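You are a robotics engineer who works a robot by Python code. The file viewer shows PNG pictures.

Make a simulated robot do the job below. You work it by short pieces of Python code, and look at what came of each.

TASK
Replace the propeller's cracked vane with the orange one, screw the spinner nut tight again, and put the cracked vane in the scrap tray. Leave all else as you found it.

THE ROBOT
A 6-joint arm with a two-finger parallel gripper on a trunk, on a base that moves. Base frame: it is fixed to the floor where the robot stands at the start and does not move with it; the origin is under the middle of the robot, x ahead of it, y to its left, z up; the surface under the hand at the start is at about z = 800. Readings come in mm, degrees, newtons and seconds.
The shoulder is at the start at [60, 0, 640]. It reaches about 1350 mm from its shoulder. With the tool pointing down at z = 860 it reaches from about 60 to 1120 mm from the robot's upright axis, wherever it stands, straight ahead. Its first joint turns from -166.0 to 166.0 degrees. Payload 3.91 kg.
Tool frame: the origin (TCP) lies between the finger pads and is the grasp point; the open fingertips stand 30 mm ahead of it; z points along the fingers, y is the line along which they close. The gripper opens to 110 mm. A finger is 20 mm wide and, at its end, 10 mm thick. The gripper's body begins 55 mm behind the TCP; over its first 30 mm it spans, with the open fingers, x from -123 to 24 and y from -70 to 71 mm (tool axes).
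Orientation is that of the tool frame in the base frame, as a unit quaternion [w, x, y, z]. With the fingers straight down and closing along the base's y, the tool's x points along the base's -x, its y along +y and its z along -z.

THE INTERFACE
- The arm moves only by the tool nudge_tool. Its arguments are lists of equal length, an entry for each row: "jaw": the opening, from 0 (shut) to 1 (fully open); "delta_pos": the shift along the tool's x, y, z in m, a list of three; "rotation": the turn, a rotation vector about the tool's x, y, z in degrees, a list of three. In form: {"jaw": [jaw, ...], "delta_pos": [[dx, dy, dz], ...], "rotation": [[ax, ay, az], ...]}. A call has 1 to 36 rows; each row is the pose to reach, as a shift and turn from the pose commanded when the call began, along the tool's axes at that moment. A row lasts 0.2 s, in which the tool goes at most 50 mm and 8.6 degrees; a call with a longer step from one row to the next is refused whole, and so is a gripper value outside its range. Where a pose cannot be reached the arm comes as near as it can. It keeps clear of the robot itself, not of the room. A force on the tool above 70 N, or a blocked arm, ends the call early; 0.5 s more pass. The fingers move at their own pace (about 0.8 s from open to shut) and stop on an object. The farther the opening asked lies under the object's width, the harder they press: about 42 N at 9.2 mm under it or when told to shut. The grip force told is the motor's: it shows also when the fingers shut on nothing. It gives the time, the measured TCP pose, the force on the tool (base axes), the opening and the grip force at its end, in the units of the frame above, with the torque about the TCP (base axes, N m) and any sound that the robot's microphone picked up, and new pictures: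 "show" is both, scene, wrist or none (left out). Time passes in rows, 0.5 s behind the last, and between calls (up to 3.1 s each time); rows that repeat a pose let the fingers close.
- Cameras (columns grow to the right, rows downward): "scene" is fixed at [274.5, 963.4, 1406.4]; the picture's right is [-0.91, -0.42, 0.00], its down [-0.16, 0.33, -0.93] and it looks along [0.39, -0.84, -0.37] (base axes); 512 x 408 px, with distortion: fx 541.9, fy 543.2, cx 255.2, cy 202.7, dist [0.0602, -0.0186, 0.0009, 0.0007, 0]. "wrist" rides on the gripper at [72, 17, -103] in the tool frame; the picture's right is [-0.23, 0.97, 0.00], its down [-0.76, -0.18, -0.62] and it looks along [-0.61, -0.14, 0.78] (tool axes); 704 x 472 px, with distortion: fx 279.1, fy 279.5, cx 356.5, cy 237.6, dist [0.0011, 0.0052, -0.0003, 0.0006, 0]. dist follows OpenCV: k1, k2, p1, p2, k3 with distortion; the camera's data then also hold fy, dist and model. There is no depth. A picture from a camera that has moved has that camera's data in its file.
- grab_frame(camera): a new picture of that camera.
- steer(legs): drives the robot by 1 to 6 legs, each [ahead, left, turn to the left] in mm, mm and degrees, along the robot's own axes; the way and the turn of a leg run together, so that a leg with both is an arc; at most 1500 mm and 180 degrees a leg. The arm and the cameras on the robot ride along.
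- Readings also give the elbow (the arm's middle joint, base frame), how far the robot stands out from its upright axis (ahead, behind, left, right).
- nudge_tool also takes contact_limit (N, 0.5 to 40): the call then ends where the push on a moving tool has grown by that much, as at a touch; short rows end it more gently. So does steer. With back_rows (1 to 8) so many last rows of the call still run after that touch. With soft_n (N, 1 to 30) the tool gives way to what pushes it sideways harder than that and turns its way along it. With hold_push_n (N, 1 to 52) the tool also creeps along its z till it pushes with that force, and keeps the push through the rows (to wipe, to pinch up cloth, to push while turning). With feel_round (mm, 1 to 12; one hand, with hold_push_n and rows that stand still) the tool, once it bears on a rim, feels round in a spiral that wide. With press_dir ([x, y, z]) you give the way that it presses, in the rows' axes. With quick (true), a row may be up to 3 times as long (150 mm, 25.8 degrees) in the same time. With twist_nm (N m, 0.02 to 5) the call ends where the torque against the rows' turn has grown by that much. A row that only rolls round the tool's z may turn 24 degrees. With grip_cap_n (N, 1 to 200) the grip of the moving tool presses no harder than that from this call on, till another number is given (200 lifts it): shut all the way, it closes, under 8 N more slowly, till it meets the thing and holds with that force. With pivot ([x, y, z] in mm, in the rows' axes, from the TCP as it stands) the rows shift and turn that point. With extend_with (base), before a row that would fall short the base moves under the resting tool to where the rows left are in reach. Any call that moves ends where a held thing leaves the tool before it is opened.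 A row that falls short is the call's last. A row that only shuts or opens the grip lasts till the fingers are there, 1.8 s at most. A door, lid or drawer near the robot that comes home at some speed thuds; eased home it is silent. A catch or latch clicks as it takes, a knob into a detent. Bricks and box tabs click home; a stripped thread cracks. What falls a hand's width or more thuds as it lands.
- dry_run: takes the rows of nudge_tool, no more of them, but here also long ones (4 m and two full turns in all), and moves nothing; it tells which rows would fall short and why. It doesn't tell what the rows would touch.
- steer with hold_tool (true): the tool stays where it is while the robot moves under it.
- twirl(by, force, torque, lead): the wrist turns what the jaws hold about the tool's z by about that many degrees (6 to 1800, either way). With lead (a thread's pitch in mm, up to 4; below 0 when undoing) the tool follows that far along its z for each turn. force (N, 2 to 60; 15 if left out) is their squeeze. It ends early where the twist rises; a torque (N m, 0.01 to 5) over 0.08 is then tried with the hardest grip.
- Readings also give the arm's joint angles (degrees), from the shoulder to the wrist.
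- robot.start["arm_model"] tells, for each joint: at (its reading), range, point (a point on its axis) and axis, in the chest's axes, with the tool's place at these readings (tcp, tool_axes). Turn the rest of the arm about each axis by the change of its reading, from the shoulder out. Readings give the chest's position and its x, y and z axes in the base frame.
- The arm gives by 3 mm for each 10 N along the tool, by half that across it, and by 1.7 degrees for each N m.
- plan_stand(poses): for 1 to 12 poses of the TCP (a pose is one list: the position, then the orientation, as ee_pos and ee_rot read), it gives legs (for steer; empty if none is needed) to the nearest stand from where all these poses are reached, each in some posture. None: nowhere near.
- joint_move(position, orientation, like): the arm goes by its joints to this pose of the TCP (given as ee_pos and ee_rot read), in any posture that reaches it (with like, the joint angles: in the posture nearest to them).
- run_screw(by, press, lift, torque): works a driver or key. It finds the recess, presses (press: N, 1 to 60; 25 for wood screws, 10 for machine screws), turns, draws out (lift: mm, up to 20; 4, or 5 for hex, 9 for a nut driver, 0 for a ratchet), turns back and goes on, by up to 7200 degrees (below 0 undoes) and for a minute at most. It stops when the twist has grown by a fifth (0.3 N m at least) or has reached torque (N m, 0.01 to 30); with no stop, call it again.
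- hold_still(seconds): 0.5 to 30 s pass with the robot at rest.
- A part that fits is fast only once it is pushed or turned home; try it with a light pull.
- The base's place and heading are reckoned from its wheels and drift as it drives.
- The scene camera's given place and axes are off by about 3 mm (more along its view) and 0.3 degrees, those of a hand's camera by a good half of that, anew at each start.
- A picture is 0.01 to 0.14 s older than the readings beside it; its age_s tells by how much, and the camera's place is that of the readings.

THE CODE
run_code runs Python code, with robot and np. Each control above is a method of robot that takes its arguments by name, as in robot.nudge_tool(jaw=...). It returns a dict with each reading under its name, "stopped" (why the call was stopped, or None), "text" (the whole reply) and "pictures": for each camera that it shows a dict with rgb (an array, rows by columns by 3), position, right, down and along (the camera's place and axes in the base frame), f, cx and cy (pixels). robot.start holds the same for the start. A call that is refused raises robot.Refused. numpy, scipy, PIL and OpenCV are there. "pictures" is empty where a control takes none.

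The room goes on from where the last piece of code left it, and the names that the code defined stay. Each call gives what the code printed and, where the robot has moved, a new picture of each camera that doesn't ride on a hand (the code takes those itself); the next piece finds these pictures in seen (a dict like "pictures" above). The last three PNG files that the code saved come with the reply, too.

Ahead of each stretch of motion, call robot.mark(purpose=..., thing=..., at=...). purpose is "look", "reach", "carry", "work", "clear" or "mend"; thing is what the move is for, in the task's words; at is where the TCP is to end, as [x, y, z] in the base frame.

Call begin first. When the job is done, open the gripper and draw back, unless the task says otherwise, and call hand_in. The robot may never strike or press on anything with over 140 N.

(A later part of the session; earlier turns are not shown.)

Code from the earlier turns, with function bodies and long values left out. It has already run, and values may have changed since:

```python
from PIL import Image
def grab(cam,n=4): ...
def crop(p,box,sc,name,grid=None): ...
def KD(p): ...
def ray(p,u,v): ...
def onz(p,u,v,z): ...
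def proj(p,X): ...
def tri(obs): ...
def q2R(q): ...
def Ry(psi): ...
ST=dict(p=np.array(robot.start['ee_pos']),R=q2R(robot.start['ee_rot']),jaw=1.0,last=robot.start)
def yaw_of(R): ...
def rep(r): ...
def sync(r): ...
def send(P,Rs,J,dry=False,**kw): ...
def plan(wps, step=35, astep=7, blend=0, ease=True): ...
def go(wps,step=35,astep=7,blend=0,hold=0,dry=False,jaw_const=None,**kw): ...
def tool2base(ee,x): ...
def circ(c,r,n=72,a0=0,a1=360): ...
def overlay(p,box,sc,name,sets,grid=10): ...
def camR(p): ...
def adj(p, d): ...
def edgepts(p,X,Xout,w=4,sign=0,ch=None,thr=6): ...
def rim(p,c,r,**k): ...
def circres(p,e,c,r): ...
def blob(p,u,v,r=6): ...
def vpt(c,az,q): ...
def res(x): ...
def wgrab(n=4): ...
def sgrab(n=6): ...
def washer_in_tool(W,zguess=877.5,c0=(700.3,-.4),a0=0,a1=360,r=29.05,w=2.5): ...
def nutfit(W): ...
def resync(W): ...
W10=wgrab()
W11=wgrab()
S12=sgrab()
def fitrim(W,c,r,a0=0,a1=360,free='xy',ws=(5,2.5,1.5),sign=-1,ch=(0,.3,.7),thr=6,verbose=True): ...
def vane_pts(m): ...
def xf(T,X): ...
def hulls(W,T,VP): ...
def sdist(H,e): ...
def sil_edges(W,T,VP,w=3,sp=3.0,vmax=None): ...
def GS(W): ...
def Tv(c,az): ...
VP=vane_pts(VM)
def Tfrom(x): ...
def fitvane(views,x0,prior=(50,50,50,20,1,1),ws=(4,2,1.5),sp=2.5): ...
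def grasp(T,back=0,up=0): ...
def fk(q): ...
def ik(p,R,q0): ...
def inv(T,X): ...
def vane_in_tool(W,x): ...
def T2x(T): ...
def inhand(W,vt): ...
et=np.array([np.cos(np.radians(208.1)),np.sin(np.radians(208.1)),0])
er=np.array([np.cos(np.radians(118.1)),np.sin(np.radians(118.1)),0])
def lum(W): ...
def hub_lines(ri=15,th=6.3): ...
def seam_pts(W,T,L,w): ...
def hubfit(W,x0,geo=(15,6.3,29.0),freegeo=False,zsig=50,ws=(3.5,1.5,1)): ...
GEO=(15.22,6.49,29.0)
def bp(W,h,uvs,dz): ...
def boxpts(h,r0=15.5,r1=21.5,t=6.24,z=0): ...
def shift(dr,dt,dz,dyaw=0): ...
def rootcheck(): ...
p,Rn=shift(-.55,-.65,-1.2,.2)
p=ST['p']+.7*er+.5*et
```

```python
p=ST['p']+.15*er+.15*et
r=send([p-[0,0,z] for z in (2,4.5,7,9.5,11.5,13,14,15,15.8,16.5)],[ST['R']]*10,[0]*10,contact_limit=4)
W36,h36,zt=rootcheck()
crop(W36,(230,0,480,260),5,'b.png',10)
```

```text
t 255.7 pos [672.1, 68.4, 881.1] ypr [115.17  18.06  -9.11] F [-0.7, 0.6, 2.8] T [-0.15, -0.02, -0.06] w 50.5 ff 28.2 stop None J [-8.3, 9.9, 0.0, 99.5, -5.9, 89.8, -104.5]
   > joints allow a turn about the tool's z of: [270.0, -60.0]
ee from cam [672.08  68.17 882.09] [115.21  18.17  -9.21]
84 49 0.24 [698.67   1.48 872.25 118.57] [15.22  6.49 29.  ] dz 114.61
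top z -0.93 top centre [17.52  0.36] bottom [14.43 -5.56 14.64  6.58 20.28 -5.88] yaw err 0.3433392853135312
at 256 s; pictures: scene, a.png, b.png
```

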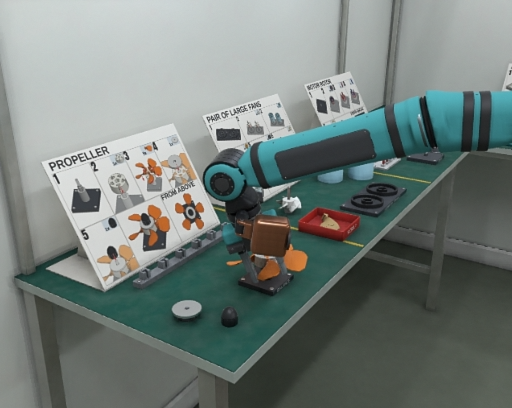

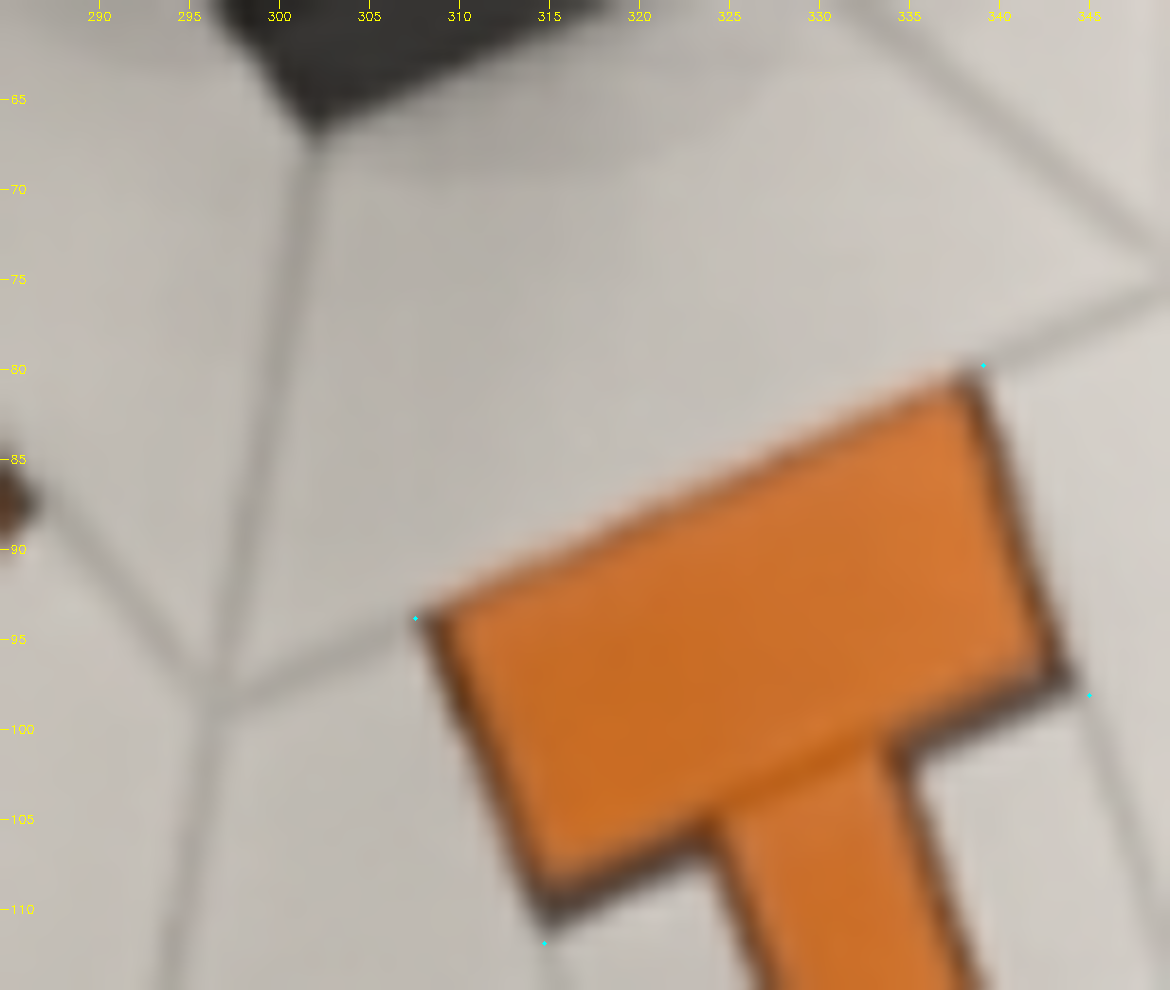

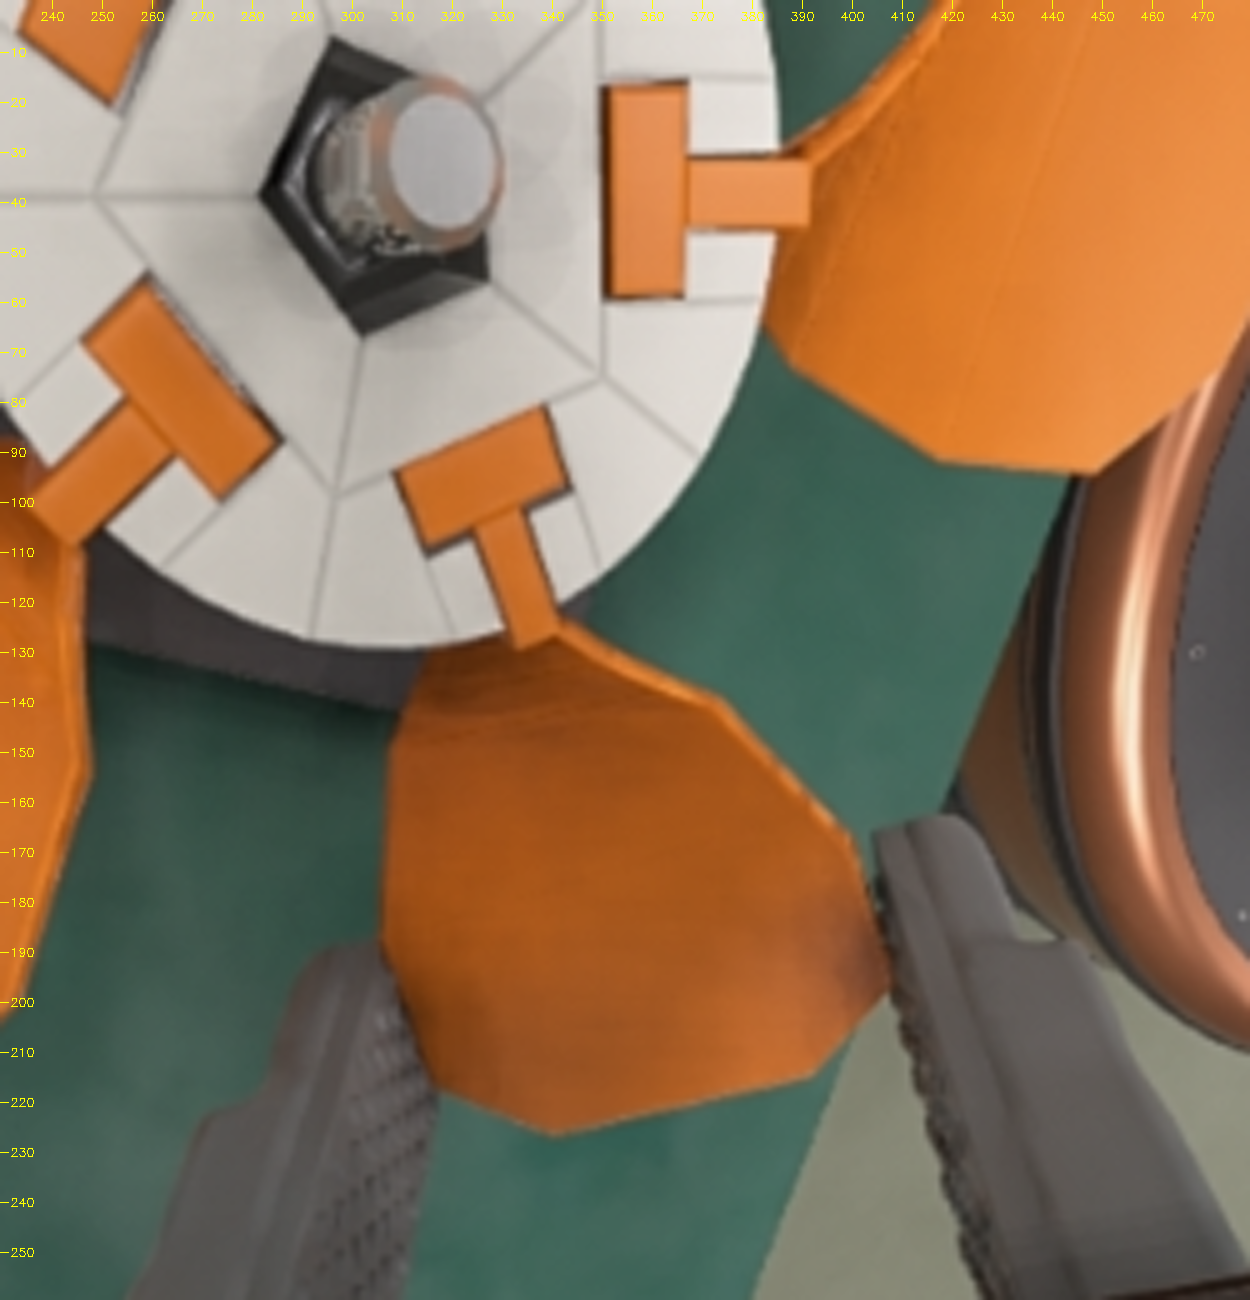

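```python
p=ST['p'].copy(); R=ST['R']; bk=R.apply([0,0,-1])
robot.mark(purpose='clear',thing='orange vane',at=(p+bk*30).tolist())
r=send([p+[0,0,.7],p+[0,0,1],p+bk*5+[0,0,1],p+bk*16+[0,0,1],p+bk*32+[0,0,1]],[R]*5,[62/110]*5)
W37=wgrab(); h37=hubfit(W37,[698.7,.8,871,118.4],GEO,ws=(4.5,2,1))
x37=fitvane([W37],np.r_[h37,0,0],prior=(5,5,3,3,1,1),ws=(3,1.5))
overlay(W37,(230,0,480,260),5,'a.png',[xf(Tfrom(np.r_[h37,0,0]),VP)])
```

```text
t 257.4 pos [683.0, 72.1, 913.0] ypr [115.64  17.56  -8.9 ] F [0.2, 0.4, -0.8] T [-0.02, -0.02, -0.02] w 61.9 ff 0.0 stop None J [-8.5, 10.0, 0.0, 95.8, -5.9, 92.8, -105.1]
   > joints allow a turn about the tool's z of: [270.0, -60.0]
ee from cam [681.34  72.76 913.47] [115.7   17.59  -9.17]
68 48 0.1 [698.12   0.48 871.79 118.54] [15.22  6.49 29.  ] dz 146.68
[76] 0.09 [698.59   0.38 873.01 118.43   0.27   0.68]
at 257 s; pictures: scene, a.png
```

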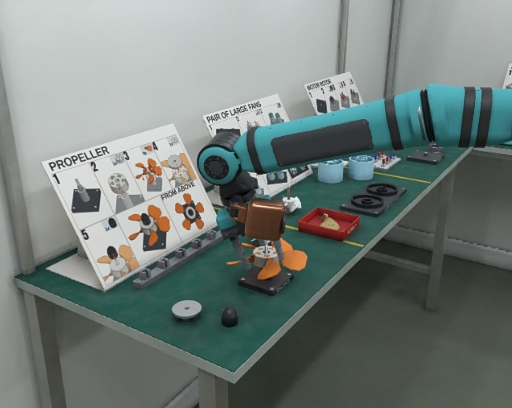

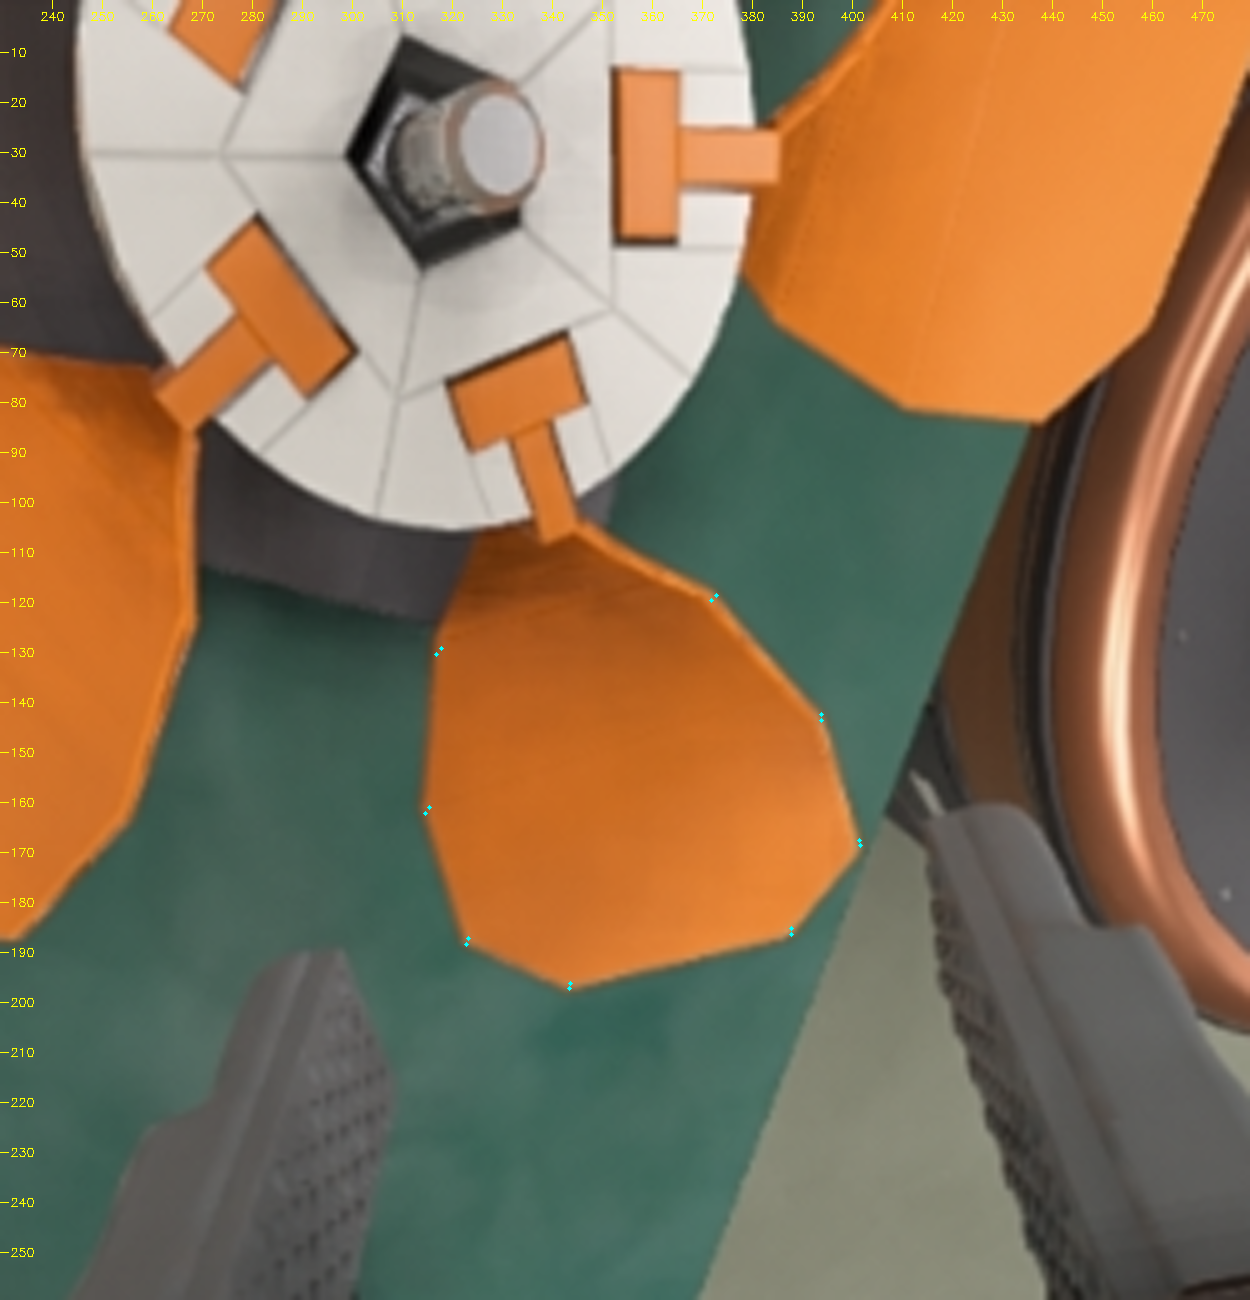

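```python
robot.mark(purpose='reach',thing='disc under the spinner nut',at=[787,191,844.5])
Rw=Ry(118.5)
r=go([(ST['p']+[10,8,18],None,64),((783,186,905),Rw,68),((786.8,191,885),Rw,68),((786.8,191,860),Rw,68)],step=20,astep=5,blend=.9,hold=2)
W38=wgrab(); cw,_,_=fitrim(W38,(786,192,817),29.0,free='xyz',ws=(7,3,1.5))
overlay(W38,(240,60,480,280),5,'a.png',[circ(cw,29)])
```

```text
t 260.2 pos [789.1, 193.3, 857.6] ypr [118.25  -0.04  -0.16] F [0.8, -0.2, -0.4] T [0.0, 0.0, -0.03] w 68.1 ff 0.0 stop None J [-14.9, 16.6, 0.0, 91.6, -0.2, 71.6, -103.3]
   > mean force: [0.18, -0.3, -0.14]
   > joints allow a turn about the tool's z of: [270.0, -60.0]
ee from cam [787.71 193.28 858.01] [118.21  -0.    -0.31]
90 0.1 c [786.11 190.56 817.3 ] r 29.0 tool [ 1.45  2.59 40.72]
at 260 s; pictures: scene, a.png
```

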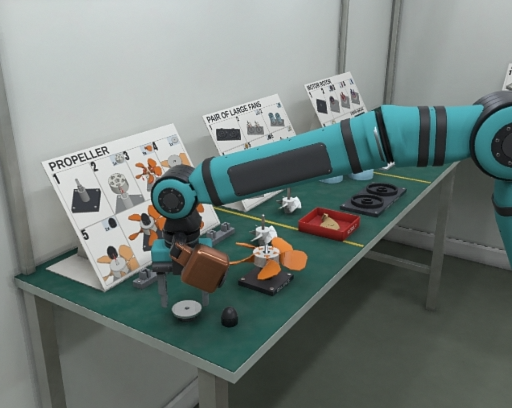

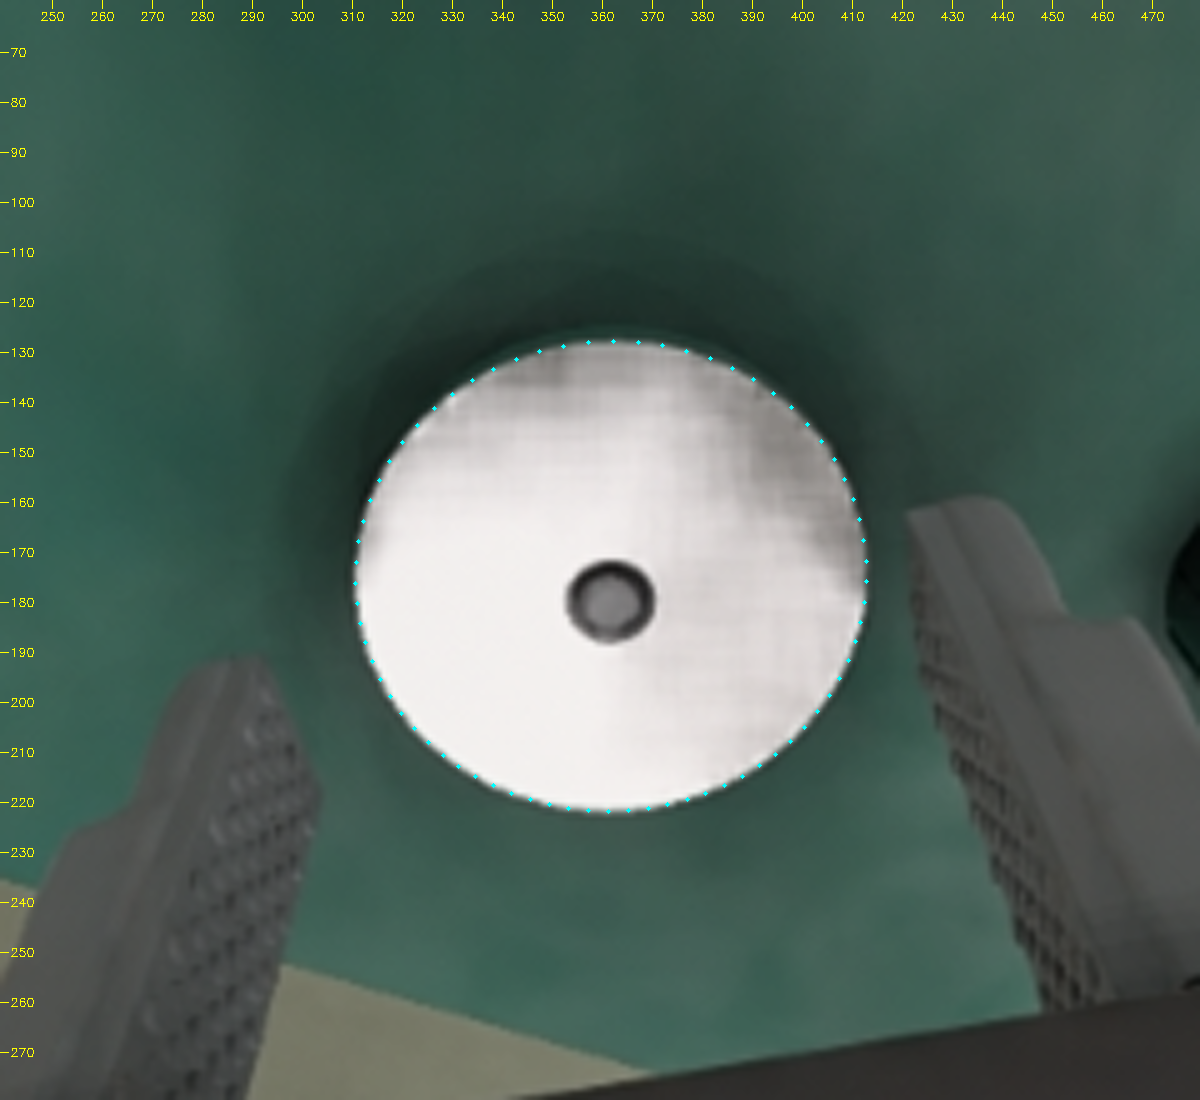

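```python
p=ST['p']+[-1.1,-1.8,-13.9]
r=send([p+[0,0,9],p+[0,0,4],p+[0,0,1],p,p],[ST['R']]*5,[66/110]*5)
W39=wgrab(); cw,_,_=fitrim(W39,(786,191,817),29.0,free='xyz',ws=(5,3,1.5))
off=cw-W39['ee'][0]; print(off)
if np.hypot(*off[:2])<2 and abs(off[2]+26.8)<1.5:
    p=p+[off[0]*.7,off[1]*.7,(off[2]+26.8)*.8]
    r=send([p]*7,[ST['R']]*7,[66/110]*2+[0]*5,grip_cap_n=20)
    W40=wgrab(); cw,_,_=fitrim(W40,(786,191,817),29.0,free='xyz',ws=(5,3,1.5))
    crop(W40,(240,60,480,280),5,'a.png',10)
```

```text
t 261.4 pos [785.9, 189.9, 844.8] ypr [118.25   0.12  -0.2 ] F [-0.5, 0.0, 0.0] T [0.01, 0.0, 0.03] w 66.3 ff 0.0 stop None J [-14.8, 16.8, 0.0, 92.9, -0.2, 70.3, -103.4]
   > joints allow a turn about the tool's z of: [270.0, -60.0]
ee from cam [787.25 191.52 843.58] [118.26  -0.01  -0.34]
90 0.1 c [787.33 191.41 816.67] r 29.0 tool [ 0.   -0.09 26.9 ]
[  0.08  -0.12 -26.9 ]
t 263.5 pos [785.6, 189.5, 844.9] ypr [118.25   0.02  -0.26] F [0.5, -1.0, 1.1] T [0.01, -0.05, -0.01] w 56.8 ff 19.5 stop None J [-14.8, 16.7, 0.0, 92.9, -0.2, 70.1, -103.4]
   > mean force: [0.1, -0.1, 0.66]
   > joints allow a turn about the tool's z of: [270.0, -60.0]
ee from cam [786.95 191.11 843.73] [118.27  -0.13  -0.34]
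89 0.11 c [786.87 190.83 816.65] r 29.0 tool [ 0.03  0.18 27.08]
at 264 s; pictures: scene, a.png
```

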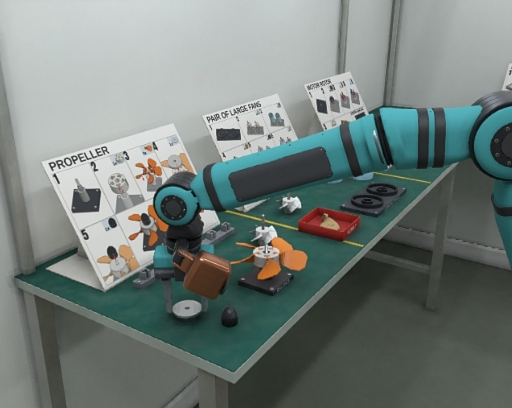

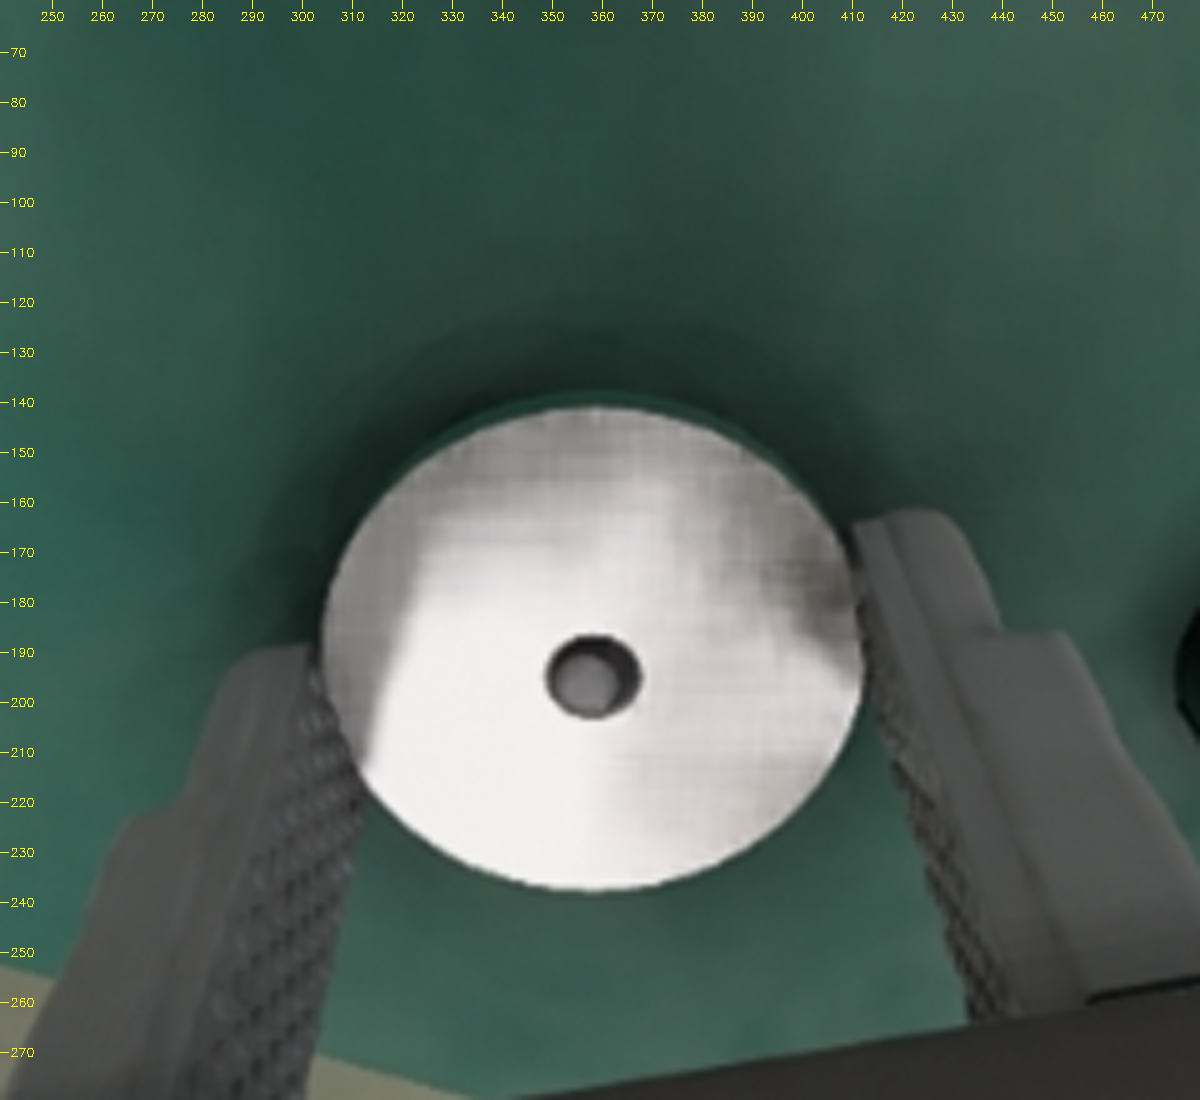

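```python
robot.mark(purpose='carry',thing='disc under the spinner nut',at=[700,0,904.5])
p0=ST['p'].copy(); print(p0)
P1,R1,J1=plan([(p0+[0,0,12],None,None)],step=6,ease=False)
sv=dict(ST); ST['p']=P1[-1]
P2,R2,J2=plan([(p0+[0,0,50],None,None),((770,155,948),None,None),((700,3,950),None,None),((699.3,-.5,930),None,None)],step=20,blend=1.0)
ST.update(sv)
r=send(P1+P2+P2[-1:]*2,R1+R2+R2[-1:]*2,[0]*(len(P1+P2)+2))
W41=wgrab(); cw,_,_=fitrim(W41,tool2base(W41['ee'],[0,.2,27]),29.0,free='xyz')
ch,_,e=fitrim(W41,(699.7,.6,871.8),29.0,a0=298-55,a1=298+55,ws=(3,1.5),sign=0,ch=(.3,.59,.11))
overlay(W41,(280,90,440,250),7,'a.png',[circ(cw,29),circ(ch,29),xf(Tfrom(np.r_[ch,118.5,0,0]),hub_lines(*GEO[:2]))])
```

```text
[785.76 189.12 846.02]
t 267.6 pos [699.8, 0.2, 930.0] ypr [118.25   0.02  -0.26] F [-0.1, 0.1, 0.5] T [-0.04, 0.01, -0.04] w 56.8 ff 19.2 stop None J [-0.1, 4.6, 0.0, 99.6, -0.2, 75.6, -118.1]
   > mean force: [0.11, 0.14, -0.22]
   > joints allow a turn about the tool's z of: [290.0, -50.0]
ee from cam [700.43   1.29 929.08] [118.31   0.03  -0.34]
89 0.1 c [700.28   1.06 901.97] r 29.0 tool [-0.    0.15 27.11]
76 0.25 c [701.09   0.73 871.8 ] r 29.0 tool [ 0.52 -0.5  57.28]
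at 268 s; pictures: scene, a.png
```

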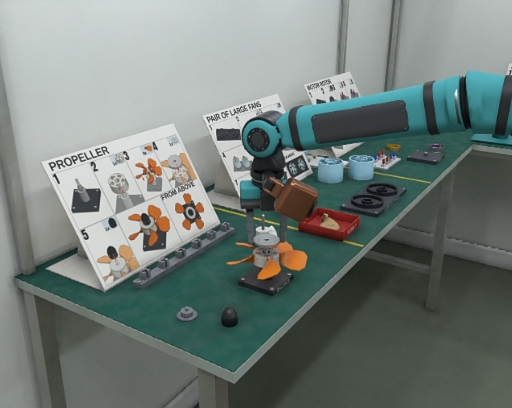

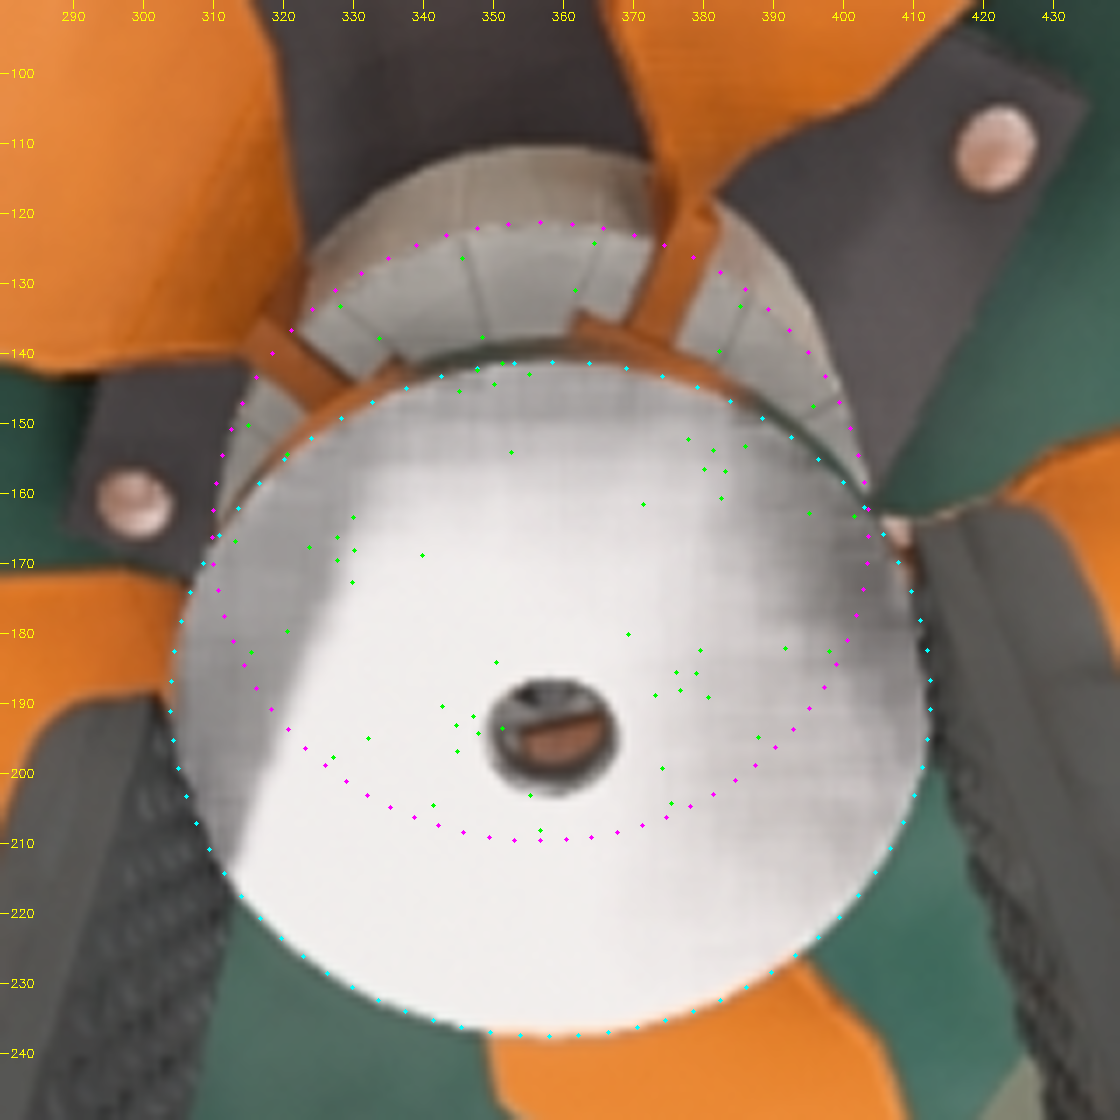

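```python
p=ST['p']+[.4,-.3,0]; print(p)
r=send([p-[0,0,z] for z in (3,6,8,10,12,15,18,21,23,24.5,26,27.5)],[ST['R']]*12,[0]*12,contact_limit=3)
W42=wgrab(); cw,_,_=fitrim(W42,tool2base(W42['ee'],[0,.2,27]),29.0,free='xyz')
overlay(W42,(280,90,440,250),7,'a.png',[circ(cw,29)])
```

```text
[699.7  -0.8 930. ]
t 270.2 pos [698.5, -0.6, 906.8] ypr [118.25  -0.04  -0.16] F [0.7, 1.9, -0.1] T [0.06, -0.03, 0.0] w 56.8 ff 19.7 stop stopped in row 10: the force on the tool changed by as much as was asked; the commanded pose now lies on the row's line, as far along as the tool got J [0.0, 5.0, 0.0, 101.6, -0.1, 73.2, -118.2]
   > joints allow a turn about the tool's z of: [290.0, -50.0]
   > stopped in row 10: the force on the tool changed by as much as was asked; the commanded pose now lies on the row's line, as far along as the tool got
ee from cam [698.91   0.31 905.4 ] [118.31  -0.07  -0.22]
89 0.11 c [698.83   0.11 878.36] r 29.0 tool [ 0.04  0.15 27.04]
at 270 s; pictures: scene, a.png
```

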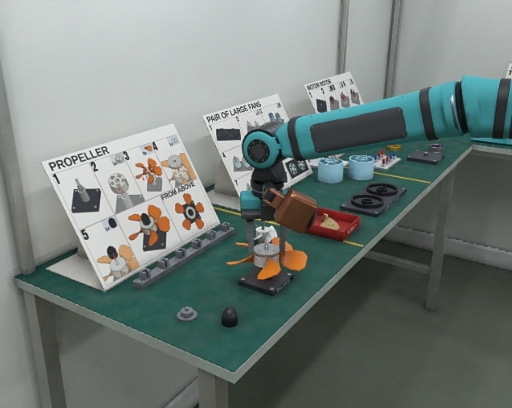

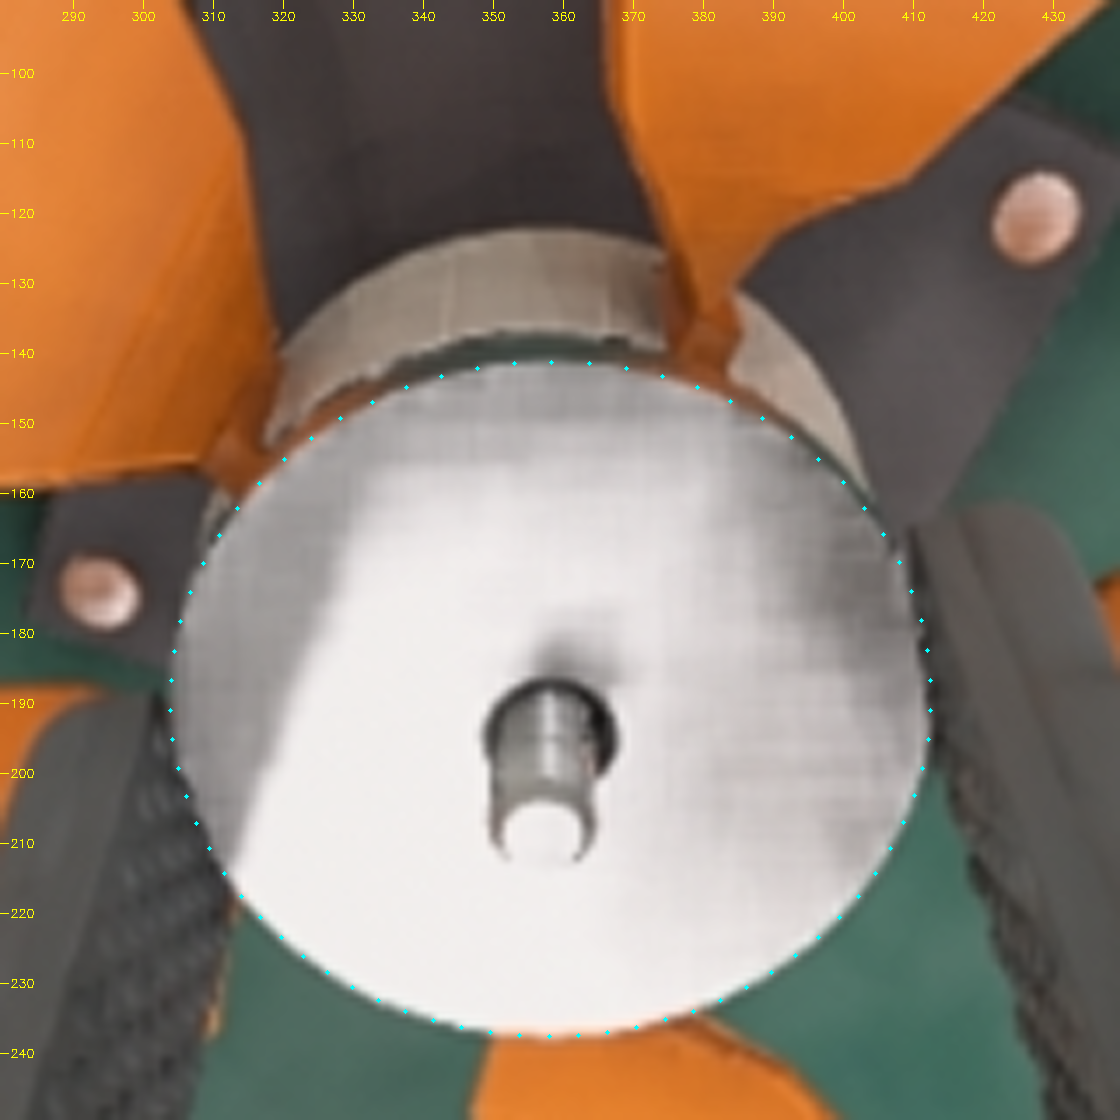

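```python
ST['p']=np.r_[p[:2],906.5]; ST['R']=Rw; p=ST['p'].copy()
robot.mark(purpose='clear',thing='disc under the spinner nut',at=[700,0,935])
r=send([p,p+[0,0,1],p+[0,0,10],p+[0,0,28]],[Rw]*4,[65/110]*4)
W43=wgrab(); cw,_,_=fitrim(W43,(699.5,.5,877),29.0,free='xyz',ws=(5,3,1.5))
overlay(W43,(260,70,460,260),6,'a.png',[circ(cw,29)])
S43=sgrab(); Image.fromarray(np.hstack([crop(S43,(220,225,315,290),8,None),crop(S12,(220,225,315,290),8,None)])).save('b.png')
```

```text
t 271.8 pos [697.8, -0.5, 936.8] ypr [118.25  -0.04  -0.16] F [0.1, 0.2, 0.0] T [-0.01, -0.01, 0.01] w 64.9 ff 0.0 stop None J [0.1, 4.4, 0.0, 99.1, -0.1, 76.4, -118.3]
   > joints allow a turn about the tool's z of: [290.0, -50.0]
ee from cam [698.8   -0.99 936.33] [118.34  -0.09  -0.27]
90 0.1 c [700.47  -0.14 877.08] r 29.0 tool [-0.26 -1.93 59.24]
at 272 s; pictures: scene, a.png, b.png
```

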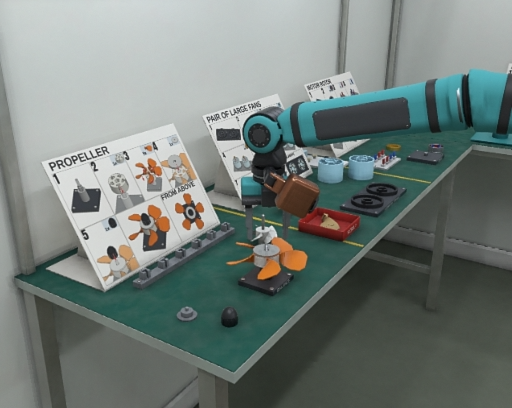

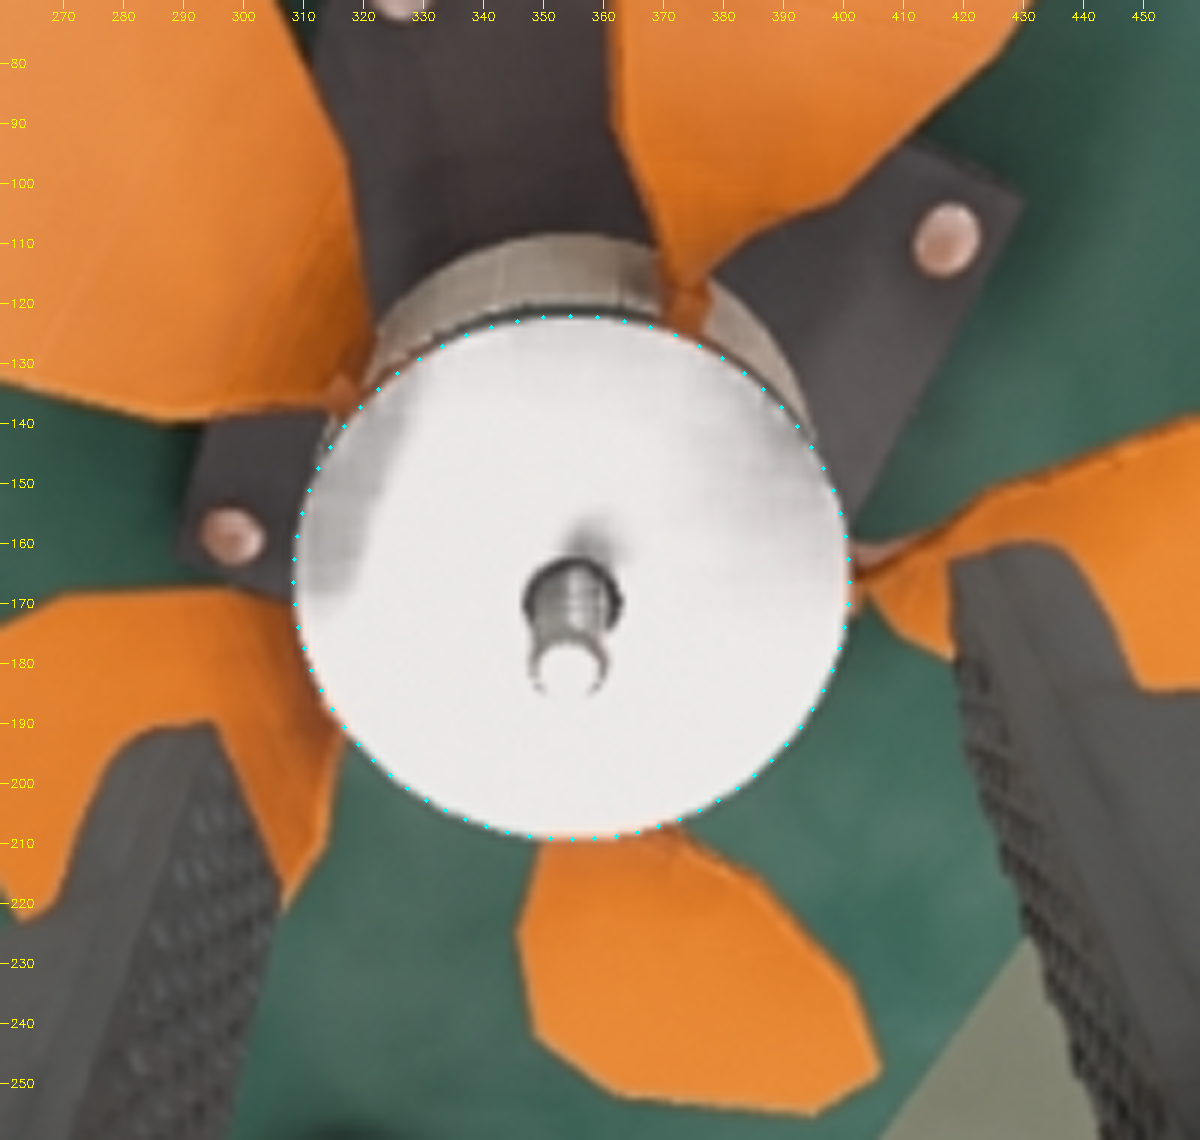

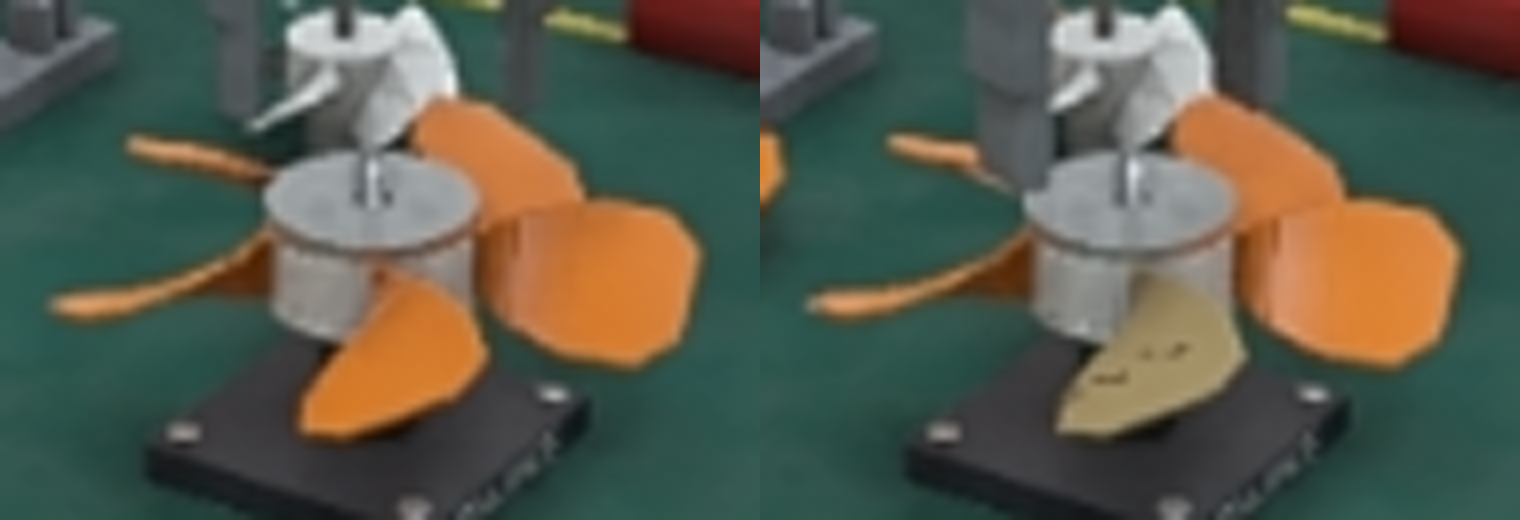

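```python
robot.mark(purpose='reach',thing='spinner nut',at=[699,175,836.5])
r=go([((699.5,150,935),None,52),((699.3,174.5,895),None,48),((699.3,174.5,862),None,48)],step=22,blend=.9,hold=2)
W44=wgrab()
def nutsil(W,c,w=4,a0=0,a1=360):
    # profile of the nut: (radius, height)
    return None
def near_fit(W,c0,ws=(6,3,1.5),r=15.6):
    psi=yaw_of(W['ee'][1])[0]
    return fitrim(W,c0,r,a0=180+psi-70,a1=180+psi+70,ws=ws,sign=1,ch=(.2,.7,.1),thr=3)[0]
for W in (W10,W11,W44): cn=near_fit(W,(699,175.3,800))
overlay(W44,(290,110,430,250),8,'a.png',[circ(cn,15.6)])
```

```text
t 274.7 pos [698.2, 174.5, 862.5] ypr [118.5   -0.3   -0.18] F [-0.3, -0.3, 0.2] T [0.0, 0.02, 0.04] w 47.7 ff 0.0 stop None J [-15.3, 8.0, 0.0, 102.7, -0.2, 68.8, -103.1]
   > mean force: [0.4, -0.19, -0.12]
   > joints allow a turn about the tool's z of: [270.0, -70.0]
ee from cam [698.48 175.36 861.67] [118.55  -0.23  -0.04]
77 0.09 c [699.43 174.41 800.  ] r 15.6 tool [ 0.88  0.39 35.44]
89 0.1 c [699.76 174.02 800.  ] r 15.6 tool [ 0.82  1.46 57.01]
87 0.1 c [700.17 174.16 800.  ] r 15.6 tool [ 1.7  -0.72 61.68]
at 275 s; pictures: scene, a.png
```

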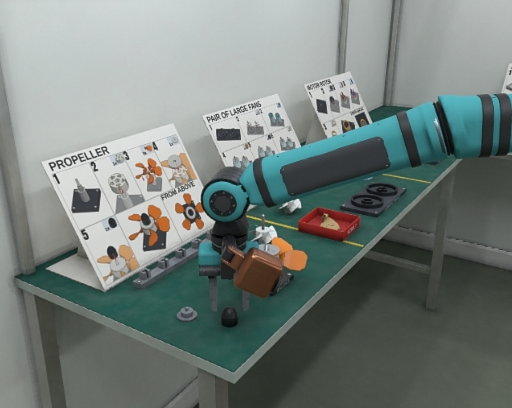

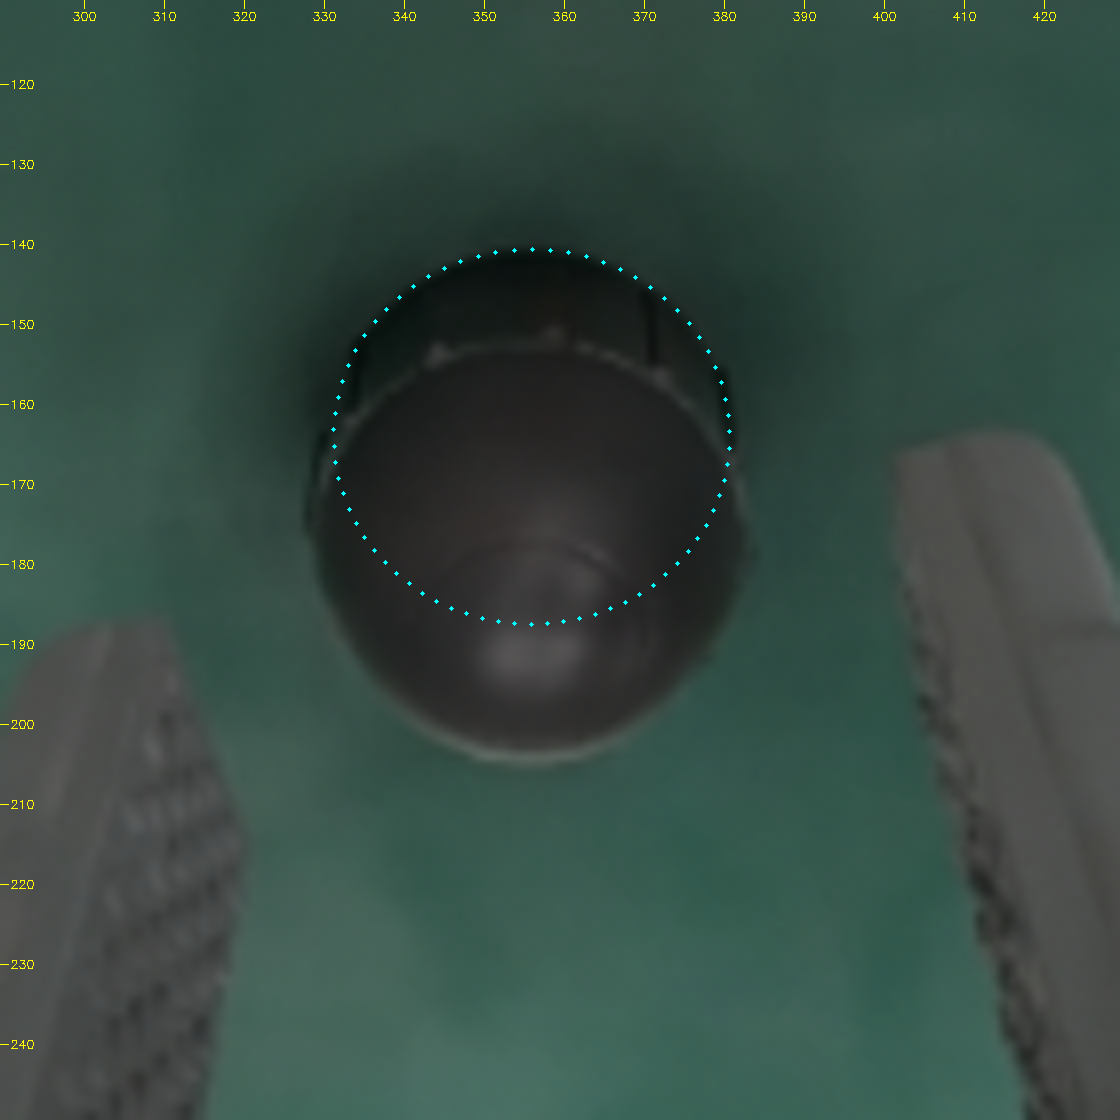

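```python
p=ST['p']+ST['R'].apply([.8,-1.0,0])+[0,0,-25.7]
r=send([p+[0,0,z] for z in (17,8,2.5,0,0)],[ST['R']]*5,[42/110]*5)
W45=wgrab(); cn=near_fit(W45,(699.5,174.5,800))
o=inv(W45['ee'],cn)[0]-[.88,.39,35.6]; print(o)
if np.abs(o).max()<2.5:
    p=p+ST['R'].apply([o[0]*.8,o[1]*.5,0])
    r=send([p]*7,[ST['R']]*7,[42/110]*2+[0]*5,grip_cap_n=20)
    W46=wgrab(); cn=near_fit(W46,(699.5,174.5,800))
    Image.fromarray(np.hstack([crop(W46,(300,140,420,250),6,None,10),crop(W10,(300,140,420,250),6,None,10)])).save('a.png')
```

```text
t 276.0 pos [700.1, 173.1, 837.8] ypr [118.5   -0.3   -0.18] F [0.2, -0.3, -0.1] T [-0.01, -0.01, -0.01] w 42.5 ff 0.2 stop None J [-15.3, 8.9, 0.0, 104.4, -0.2, 66.3, -103.1]
   > joints allow a turn about the tool's z of: [270.0, -70.0]
ee from cam [700.33 175.82 835.6 ] [118.53  -0.24  -0.18]
83 0.09 c [700.8  174.15 800.  ] r 15.6 tool [ 1.52  0.46 35.6 ]
[0.64 0.07 0.  ]
t 278.0 pos [700.5, 172.6, 837.9] ypr [118.56  -0.14  -0.22] F [0.4, -0.3, 1.1] T [0.0, -0.01, 0.0] w 30.7 ff 20.0 stop None J [-15.3, 9.0, 0.0, 104.3, -0.3, 66.6, -103.1]
   > mean force: [0.18, -0.35, 0.27]
   > joints allow a turn about the tool's z of: [270.0, -70.0]
ee from cam [699.81 173.95 835.58] [118.51  -0.1   -0.39]
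79 0.09 c [699.88 172.77 800.  ] r 15.6 tool [ 0.82  0.45 35.59]
at 278 s; pictures: scene, a.png
```

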